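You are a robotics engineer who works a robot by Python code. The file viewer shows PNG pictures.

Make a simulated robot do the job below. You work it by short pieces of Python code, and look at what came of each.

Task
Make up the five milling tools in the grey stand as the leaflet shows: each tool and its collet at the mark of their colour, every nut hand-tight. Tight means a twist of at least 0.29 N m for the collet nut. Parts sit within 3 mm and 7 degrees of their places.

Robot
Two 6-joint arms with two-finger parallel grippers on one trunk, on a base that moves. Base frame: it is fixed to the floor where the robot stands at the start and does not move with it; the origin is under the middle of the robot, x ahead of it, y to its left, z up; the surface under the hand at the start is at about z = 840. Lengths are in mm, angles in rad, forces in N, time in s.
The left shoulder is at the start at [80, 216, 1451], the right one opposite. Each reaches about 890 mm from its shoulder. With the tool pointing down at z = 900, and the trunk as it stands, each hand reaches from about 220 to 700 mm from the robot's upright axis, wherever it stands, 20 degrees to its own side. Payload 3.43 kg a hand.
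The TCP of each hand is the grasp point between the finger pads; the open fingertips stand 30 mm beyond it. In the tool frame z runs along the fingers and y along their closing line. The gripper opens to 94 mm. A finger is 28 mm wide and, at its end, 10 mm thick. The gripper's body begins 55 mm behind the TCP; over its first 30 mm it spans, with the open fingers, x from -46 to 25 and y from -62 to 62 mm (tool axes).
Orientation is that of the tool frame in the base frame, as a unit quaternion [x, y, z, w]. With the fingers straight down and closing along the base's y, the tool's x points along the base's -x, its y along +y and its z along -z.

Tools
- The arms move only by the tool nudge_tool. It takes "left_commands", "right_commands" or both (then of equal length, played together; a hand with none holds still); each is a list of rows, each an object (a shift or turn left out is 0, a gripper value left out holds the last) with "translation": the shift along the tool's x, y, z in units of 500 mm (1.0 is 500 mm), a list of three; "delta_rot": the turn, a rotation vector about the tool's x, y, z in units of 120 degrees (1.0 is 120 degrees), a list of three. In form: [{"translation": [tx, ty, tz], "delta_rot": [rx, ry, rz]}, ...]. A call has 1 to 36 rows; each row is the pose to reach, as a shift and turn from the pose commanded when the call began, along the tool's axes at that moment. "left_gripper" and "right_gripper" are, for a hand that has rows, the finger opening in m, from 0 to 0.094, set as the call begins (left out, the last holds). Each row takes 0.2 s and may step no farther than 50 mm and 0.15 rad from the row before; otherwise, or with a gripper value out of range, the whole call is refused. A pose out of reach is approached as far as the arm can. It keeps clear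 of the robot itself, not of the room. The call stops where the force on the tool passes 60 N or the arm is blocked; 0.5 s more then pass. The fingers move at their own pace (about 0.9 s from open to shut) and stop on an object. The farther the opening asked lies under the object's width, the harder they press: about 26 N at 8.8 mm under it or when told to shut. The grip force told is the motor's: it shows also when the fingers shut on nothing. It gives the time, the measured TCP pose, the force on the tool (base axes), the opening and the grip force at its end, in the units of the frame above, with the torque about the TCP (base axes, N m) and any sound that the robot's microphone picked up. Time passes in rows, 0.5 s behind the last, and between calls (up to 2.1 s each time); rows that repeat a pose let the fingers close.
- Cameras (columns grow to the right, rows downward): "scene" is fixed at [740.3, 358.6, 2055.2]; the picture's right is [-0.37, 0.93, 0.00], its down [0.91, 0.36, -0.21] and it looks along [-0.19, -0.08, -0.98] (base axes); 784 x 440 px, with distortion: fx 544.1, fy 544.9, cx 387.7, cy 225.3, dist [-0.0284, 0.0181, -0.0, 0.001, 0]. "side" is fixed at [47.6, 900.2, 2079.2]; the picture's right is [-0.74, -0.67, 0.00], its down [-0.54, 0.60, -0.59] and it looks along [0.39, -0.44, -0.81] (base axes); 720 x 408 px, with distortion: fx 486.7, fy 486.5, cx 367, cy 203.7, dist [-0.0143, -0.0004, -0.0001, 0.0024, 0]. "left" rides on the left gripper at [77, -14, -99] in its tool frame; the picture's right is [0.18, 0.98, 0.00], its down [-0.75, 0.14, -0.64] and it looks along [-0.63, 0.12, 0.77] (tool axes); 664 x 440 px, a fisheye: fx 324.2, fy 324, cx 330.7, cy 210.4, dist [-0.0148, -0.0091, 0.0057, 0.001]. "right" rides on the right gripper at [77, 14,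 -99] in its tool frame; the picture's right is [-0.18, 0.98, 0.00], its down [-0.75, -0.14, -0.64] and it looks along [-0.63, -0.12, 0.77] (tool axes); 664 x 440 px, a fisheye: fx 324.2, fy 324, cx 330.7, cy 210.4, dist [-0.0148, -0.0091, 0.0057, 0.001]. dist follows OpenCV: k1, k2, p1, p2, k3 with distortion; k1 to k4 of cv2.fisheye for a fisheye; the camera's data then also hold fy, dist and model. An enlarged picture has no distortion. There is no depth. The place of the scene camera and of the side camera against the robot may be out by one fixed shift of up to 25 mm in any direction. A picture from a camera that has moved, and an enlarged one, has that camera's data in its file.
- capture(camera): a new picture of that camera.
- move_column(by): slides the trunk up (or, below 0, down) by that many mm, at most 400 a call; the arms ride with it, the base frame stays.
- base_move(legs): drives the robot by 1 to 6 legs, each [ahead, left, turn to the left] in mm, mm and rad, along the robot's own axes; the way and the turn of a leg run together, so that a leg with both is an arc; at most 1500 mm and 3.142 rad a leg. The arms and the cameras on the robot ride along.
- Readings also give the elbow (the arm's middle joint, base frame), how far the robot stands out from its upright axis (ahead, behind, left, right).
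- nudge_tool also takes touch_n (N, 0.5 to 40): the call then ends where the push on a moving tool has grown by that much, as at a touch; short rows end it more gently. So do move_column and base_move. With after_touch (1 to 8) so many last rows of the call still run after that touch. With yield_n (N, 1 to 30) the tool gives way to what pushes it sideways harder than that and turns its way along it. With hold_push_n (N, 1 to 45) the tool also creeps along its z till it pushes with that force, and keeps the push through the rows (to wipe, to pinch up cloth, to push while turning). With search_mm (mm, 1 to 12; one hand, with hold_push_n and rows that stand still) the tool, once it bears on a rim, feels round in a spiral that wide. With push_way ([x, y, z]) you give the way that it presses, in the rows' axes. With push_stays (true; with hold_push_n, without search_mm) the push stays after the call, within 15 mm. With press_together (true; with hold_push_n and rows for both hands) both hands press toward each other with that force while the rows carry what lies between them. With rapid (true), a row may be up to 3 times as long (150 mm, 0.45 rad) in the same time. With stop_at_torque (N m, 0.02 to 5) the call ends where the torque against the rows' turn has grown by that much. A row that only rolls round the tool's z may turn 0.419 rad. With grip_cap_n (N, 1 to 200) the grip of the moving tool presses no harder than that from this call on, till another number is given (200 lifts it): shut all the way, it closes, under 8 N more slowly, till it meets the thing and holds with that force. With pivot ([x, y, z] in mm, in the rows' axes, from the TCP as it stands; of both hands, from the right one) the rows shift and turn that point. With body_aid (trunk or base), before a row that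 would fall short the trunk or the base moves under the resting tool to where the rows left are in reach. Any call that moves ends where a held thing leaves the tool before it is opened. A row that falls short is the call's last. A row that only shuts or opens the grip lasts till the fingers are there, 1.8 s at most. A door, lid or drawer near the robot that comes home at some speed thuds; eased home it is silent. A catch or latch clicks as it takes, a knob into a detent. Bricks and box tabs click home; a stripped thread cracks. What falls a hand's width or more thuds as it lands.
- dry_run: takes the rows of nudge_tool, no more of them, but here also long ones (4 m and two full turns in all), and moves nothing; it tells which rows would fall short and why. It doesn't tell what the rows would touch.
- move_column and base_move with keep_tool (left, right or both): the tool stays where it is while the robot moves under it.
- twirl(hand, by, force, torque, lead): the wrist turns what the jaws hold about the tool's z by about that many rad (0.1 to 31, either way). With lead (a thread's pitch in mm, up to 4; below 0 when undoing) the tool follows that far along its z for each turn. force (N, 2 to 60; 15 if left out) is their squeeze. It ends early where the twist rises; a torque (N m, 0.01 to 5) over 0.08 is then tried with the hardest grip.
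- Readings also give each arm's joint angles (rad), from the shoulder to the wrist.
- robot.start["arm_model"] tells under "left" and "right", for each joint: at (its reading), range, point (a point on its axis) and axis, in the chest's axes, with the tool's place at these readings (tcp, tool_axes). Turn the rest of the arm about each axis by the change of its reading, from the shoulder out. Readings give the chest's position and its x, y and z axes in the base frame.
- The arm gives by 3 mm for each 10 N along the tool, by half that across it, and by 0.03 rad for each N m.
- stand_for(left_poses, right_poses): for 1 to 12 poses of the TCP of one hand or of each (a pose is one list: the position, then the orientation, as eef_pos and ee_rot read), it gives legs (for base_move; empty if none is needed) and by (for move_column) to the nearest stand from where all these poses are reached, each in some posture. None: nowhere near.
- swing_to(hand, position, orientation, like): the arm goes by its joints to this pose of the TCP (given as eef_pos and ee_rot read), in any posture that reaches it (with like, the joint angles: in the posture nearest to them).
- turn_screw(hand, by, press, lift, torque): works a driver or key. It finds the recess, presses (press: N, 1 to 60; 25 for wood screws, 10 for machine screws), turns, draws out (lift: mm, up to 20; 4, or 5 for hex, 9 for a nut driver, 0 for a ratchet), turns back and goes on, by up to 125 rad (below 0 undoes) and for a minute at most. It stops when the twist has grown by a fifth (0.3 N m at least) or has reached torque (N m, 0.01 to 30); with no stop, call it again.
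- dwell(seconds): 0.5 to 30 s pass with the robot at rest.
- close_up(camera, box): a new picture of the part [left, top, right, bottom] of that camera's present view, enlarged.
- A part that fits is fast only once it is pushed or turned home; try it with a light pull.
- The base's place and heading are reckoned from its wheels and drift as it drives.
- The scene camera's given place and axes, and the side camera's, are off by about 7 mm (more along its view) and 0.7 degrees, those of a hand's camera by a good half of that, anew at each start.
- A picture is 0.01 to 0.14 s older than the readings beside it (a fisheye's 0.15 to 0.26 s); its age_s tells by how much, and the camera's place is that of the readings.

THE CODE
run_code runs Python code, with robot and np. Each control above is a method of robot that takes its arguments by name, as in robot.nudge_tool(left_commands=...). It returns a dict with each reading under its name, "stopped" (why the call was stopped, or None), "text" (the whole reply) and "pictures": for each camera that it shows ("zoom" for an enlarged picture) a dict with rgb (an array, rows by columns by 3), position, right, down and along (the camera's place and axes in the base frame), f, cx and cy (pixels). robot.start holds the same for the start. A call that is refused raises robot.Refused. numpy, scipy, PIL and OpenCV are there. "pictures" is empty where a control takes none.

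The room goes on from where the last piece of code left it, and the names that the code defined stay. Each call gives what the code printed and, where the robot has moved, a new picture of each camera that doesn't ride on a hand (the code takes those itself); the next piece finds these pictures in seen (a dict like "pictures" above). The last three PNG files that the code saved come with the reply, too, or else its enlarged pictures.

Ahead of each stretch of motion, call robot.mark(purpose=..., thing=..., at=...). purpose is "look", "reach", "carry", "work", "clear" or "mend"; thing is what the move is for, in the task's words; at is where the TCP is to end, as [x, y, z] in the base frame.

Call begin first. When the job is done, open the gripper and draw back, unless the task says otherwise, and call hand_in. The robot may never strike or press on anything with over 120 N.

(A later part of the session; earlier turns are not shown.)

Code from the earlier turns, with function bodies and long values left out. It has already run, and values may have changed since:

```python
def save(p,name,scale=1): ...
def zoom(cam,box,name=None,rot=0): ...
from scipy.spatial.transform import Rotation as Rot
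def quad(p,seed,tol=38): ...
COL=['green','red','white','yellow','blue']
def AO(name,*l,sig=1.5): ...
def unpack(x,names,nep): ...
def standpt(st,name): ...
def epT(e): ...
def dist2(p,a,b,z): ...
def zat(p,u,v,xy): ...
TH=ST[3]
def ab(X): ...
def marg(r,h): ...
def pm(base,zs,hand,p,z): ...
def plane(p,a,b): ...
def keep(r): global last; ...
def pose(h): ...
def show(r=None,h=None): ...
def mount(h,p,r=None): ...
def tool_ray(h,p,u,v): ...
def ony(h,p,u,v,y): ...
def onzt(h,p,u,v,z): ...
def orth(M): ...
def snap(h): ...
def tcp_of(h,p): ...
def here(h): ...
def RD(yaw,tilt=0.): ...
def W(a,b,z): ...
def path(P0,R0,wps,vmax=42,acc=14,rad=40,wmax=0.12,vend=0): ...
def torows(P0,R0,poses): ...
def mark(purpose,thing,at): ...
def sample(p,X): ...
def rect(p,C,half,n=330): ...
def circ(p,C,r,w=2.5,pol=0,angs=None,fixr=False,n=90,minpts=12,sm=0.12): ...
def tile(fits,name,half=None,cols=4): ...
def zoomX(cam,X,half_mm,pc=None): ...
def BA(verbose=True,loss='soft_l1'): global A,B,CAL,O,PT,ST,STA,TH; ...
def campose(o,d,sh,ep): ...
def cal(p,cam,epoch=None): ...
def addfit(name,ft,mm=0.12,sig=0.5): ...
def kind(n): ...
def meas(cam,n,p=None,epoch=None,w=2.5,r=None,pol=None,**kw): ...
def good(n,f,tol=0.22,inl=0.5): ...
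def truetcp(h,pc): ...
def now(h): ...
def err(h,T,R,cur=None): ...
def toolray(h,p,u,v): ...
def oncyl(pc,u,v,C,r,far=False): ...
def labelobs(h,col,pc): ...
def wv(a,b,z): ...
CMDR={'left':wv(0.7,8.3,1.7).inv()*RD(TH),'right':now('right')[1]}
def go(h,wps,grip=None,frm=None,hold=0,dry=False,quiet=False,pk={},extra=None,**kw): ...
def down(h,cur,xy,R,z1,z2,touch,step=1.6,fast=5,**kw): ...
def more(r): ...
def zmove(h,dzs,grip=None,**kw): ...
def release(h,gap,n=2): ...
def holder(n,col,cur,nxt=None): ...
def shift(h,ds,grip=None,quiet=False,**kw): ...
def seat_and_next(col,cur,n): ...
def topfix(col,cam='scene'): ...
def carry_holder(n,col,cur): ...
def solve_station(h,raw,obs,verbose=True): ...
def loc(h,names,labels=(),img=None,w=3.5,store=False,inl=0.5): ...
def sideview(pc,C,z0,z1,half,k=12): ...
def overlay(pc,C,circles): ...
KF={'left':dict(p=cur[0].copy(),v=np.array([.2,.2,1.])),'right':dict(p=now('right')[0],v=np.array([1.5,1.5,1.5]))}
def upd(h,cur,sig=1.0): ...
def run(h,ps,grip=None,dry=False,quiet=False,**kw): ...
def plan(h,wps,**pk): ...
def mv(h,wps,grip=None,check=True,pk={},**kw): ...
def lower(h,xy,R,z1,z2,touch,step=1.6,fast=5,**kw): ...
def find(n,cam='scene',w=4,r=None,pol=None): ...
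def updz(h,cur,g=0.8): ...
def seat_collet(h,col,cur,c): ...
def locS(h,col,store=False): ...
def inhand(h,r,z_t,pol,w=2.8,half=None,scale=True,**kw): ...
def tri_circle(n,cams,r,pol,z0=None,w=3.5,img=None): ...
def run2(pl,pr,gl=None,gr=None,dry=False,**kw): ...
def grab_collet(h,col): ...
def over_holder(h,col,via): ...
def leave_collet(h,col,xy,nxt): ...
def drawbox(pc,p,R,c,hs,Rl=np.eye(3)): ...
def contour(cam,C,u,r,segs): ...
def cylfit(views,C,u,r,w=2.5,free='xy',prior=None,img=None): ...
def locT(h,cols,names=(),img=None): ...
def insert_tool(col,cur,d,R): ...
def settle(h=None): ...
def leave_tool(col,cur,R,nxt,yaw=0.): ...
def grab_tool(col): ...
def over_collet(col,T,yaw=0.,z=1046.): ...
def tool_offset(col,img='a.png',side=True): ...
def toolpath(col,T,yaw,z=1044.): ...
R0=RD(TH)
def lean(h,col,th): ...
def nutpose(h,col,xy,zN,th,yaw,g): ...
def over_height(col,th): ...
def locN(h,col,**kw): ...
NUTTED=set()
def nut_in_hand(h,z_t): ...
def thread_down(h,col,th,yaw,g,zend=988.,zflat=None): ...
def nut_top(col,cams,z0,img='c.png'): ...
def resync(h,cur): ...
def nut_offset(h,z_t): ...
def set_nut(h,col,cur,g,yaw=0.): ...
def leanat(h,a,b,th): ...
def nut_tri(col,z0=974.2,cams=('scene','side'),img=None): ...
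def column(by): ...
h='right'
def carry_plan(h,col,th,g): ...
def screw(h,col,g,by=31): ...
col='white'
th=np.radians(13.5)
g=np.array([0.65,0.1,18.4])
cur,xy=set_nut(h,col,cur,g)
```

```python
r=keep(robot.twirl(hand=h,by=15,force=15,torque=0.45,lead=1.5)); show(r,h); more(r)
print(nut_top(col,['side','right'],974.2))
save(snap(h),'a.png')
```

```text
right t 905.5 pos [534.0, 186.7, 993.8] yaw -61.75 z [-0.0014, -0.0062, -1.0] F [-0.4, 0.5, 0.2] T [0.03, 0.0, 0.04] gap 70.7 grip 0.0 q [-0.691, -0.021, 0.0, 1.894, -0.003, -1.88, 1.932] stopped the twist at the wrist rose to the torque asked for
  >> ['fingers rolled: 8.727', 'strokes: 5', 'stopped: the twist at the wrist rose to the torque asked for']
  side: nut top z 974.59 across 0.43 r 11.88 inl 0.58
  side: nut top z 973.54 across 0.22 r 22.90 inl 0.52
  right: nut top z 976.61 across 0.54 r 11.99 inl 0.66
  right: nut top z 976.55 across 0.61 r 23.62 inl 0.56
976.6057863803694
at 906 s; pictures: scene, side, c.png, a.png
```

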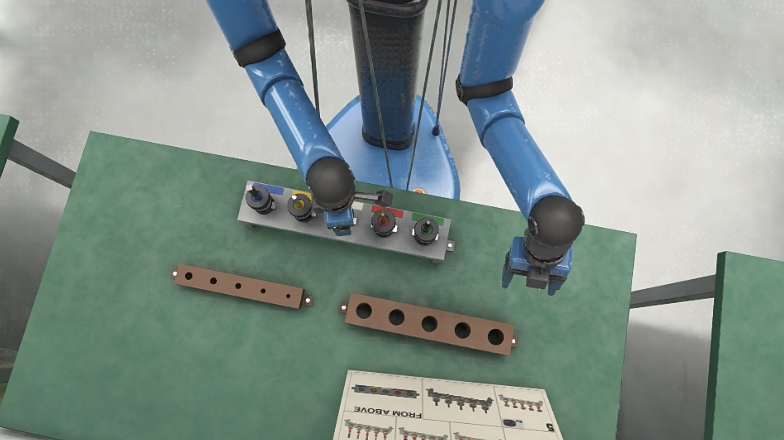

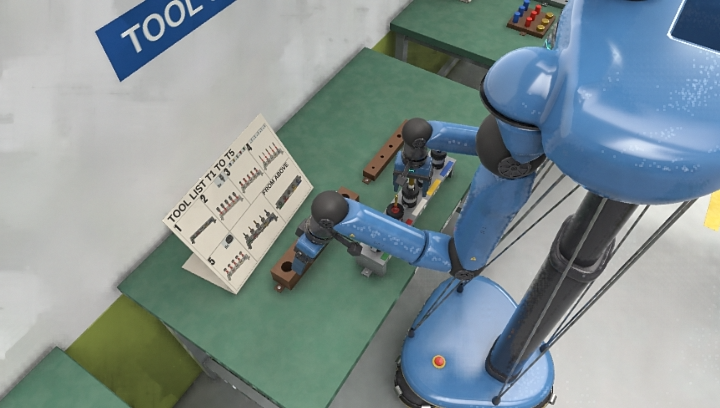

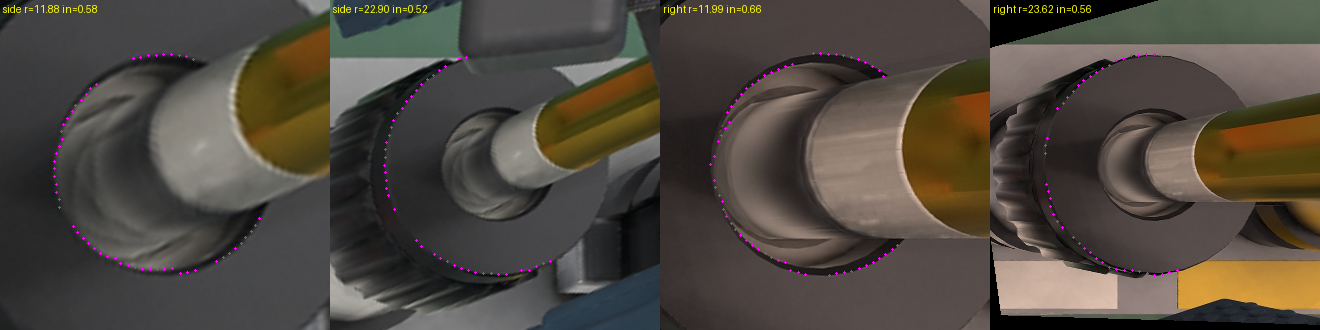

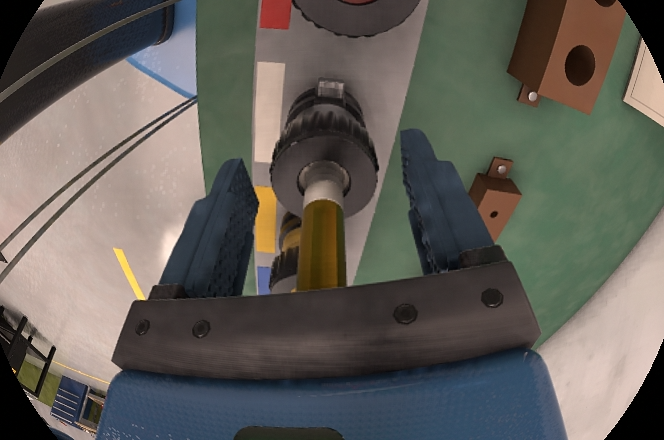

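```python
NUTTED.add('white')
cur=now(h); psi=resync(h,cur); CMDR[h]=Rot.from_quat(r['right_ee_rot']); print(np.degrees(psi),ab(cur[0]),cur[0][2])
p=KF[h]['p'].copy(); a0,b0=ab(p)
wps=[(W(a0,b0,1021),RD(TH+np.radians(-38)),12),(W(a0+85,b0-2,1030),RD(TH+np.radians(-12)),30),(W(115,-220,1052),leanat(h,115,-220,0.12)*R0,60),(W(95,-350,1078),leanat(h,95,-350,0.28)*R0)]
ps=plan(h,wps,acc=9)
for q,R in ps:
    Rm=R.as_matrix(); print(ab(q).round(0),round(q[2]),round(np.degrees(np.arctan2(-Rm[0,1],Rm[1,1])-TH)))
t=run(h,ps,dry=True); print(t)
```

```text
-71.66434844384627 [-0.32  0.61] 994.6579417025392
[-0.  1.] 995 -71
[-0.  1.] 997 -68
[-0.  1.] 1000 -64
[-0.  1.] 1004 -59
[-0.  1.] 1010 -53
[-0.  1.] 1015 -46
[-0.  1.] 1020 -39
[15.  0.] 1023 -33
[35. -0.] 1025 -27
[54. -1.] 1027 -21
[73. -1.] 1029 -15
[ 88. -24.] 1032 -11
[ 93. -61.] 1036 -9
[ 98. -99.] 1040 -7
[ 103. -136.] 1044 -5
[ 109. -174.] 1047 -3
[ 111. -212.] 1052 -1
[ 110. -250.] 1058 0
[ 105. -286.] 1065 0
[ 101. -313.] 1071 0
[  98. -333.] 1075 -1
[  96. -345.] 1077 -1
[  95. -350.] 1078 -1
every row is in reach
at 906 s; pictures: scene, side
```

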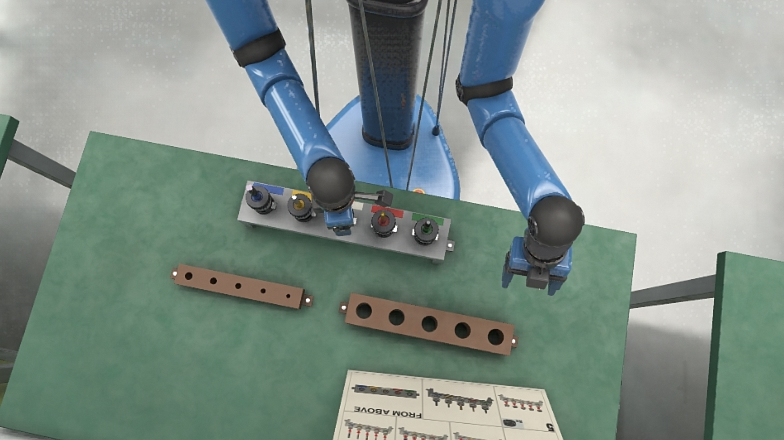

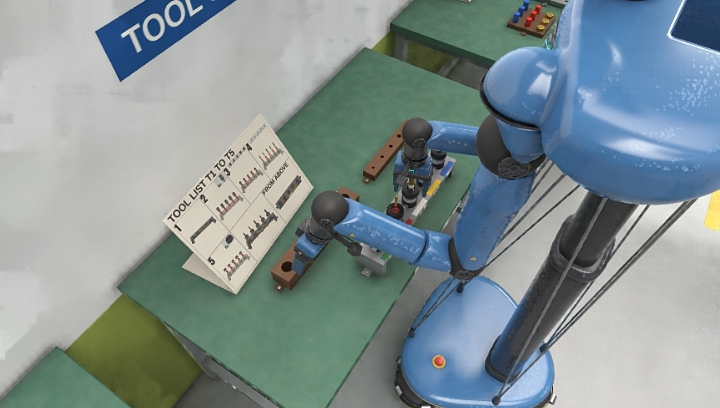

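```python
mark('clear','nut on the white holder',ps[-1][0])
r=run(h,ps)
for c in COL: nut_tri(c)
X=W(0,0,965)
save(zoomX('scene',X,150),'a.png'); save(zoomX('side',X,150),'b.png')
zoom('scene',[225,150,475,290],'c.png')
```

```text
right t 910.5 pos [688.9, -141.2, 1079.5] yaw 9.45 z [0.2711, -0.0514, -0.9612] F [-0.9, 0.1, 0.1] T [-0.01, -0.01, 0.0] gap 70.7 grip 0.1 q [0.346, 0.01, 0.0, 2.115, -0.002, -1.847, -0.358] stopped None
   side not seen
  red nut top a,b [ 0.49 -0.68] z 974.05 miss 0.09
  white nut top a,b [-0.03 -0.57] z 973.9 miss 0.16
  yellow nut top a,b [-0.34 -0.38] z 973.94 miss 0.12
  blue nut top a,b [-0.78 -0.11] z 973.1 miss 0.25
at 911 s; pictures: scene, side, a.png, b.png, c.png
```

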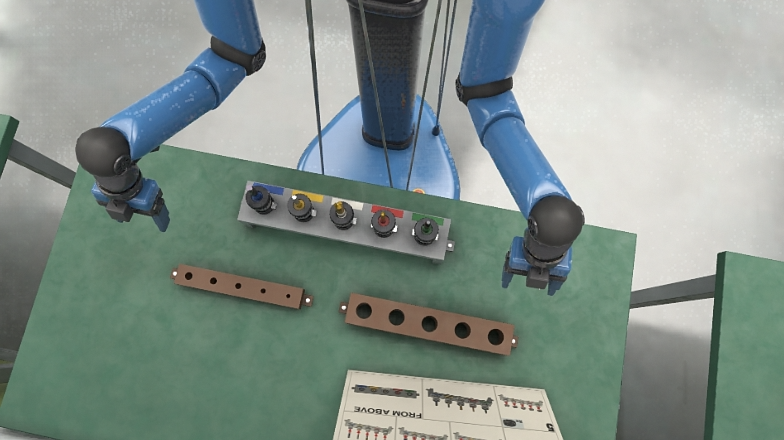

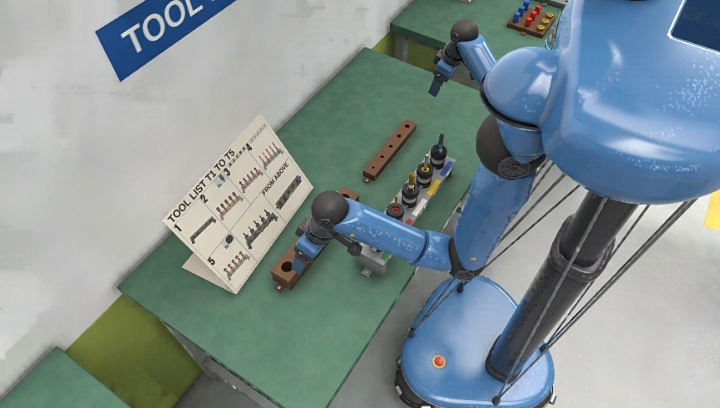

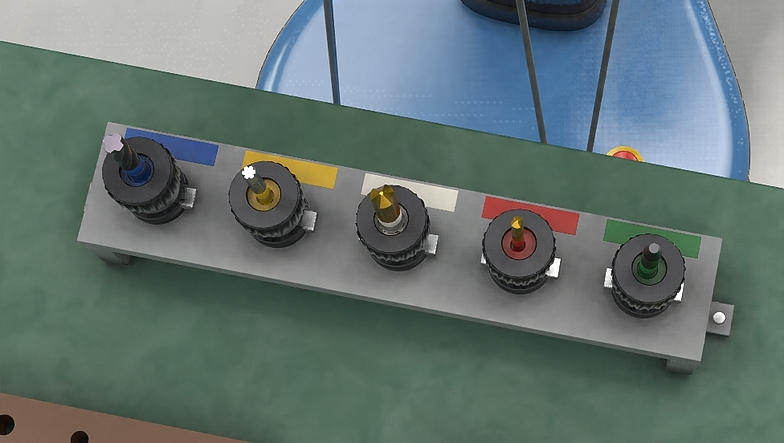

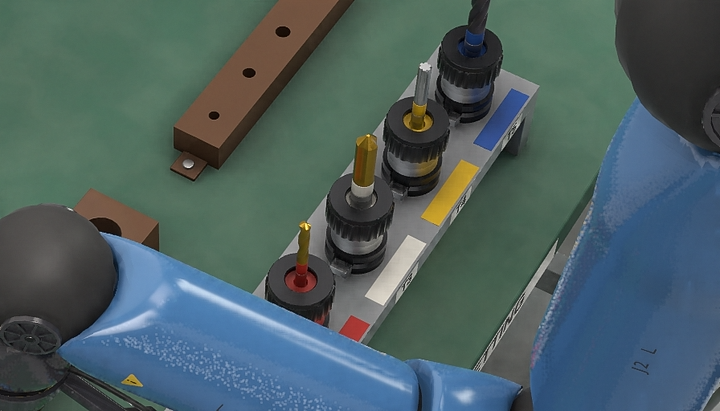

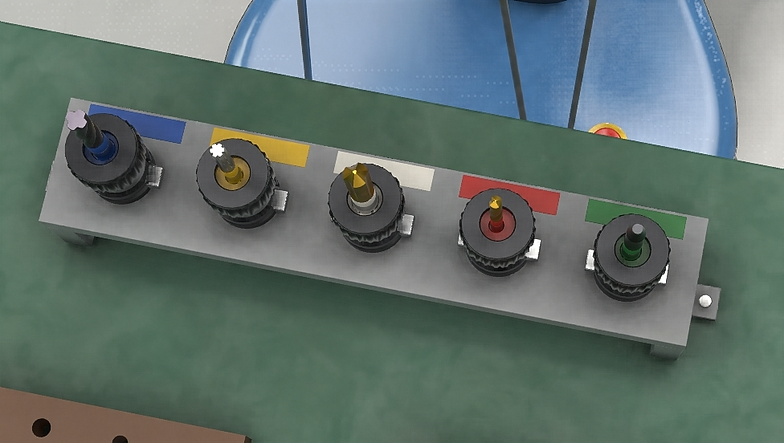

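```python
zoom('side',[150,100,330,300],'a.png')
save(zoomX('left',W(0,130,960),110),'b.png'); save(zoomX('right',W(0,-130,960),110),'c.png')
print('green',nut_top('green',['scene'],974.2,img=None))
```

```text
scene: nut top z 974.16 across -0.23 r 11.94 inl 0.97
  scene: nut top z 974.28 across -0.23 r 23.03 inl 0.96
green 974.2203883817792
at 911 s; pictures: a.png, b.png, c.png
```

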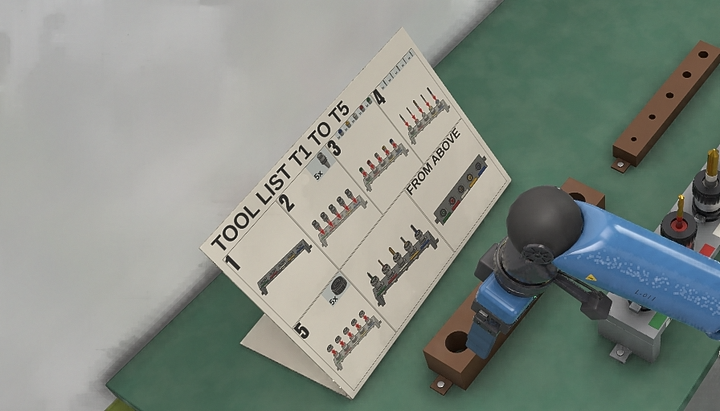

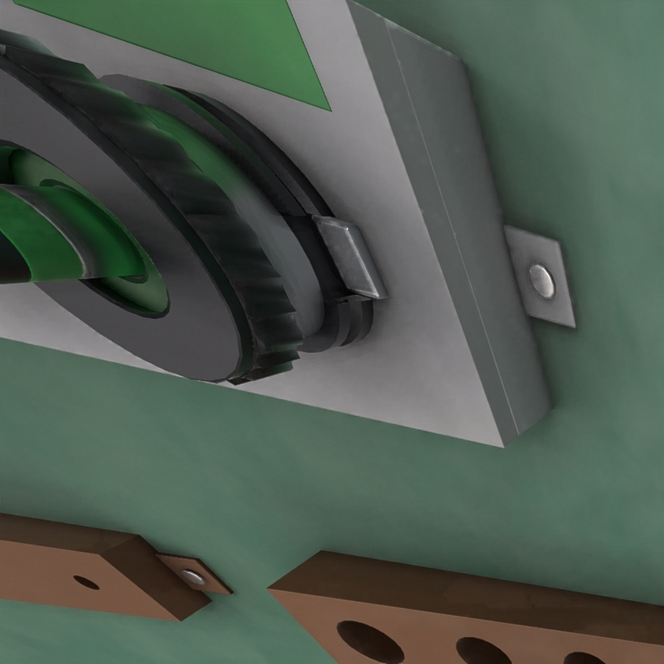

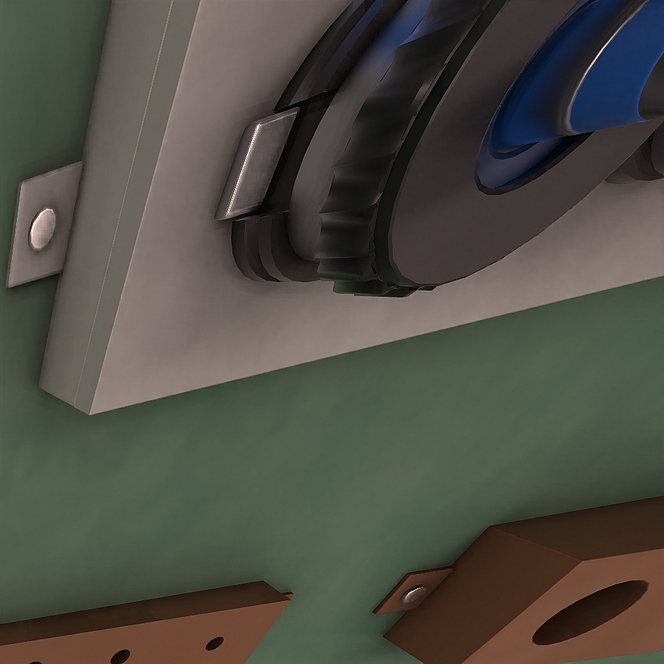

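Request:
hand_in()

```text
Handed in.
```

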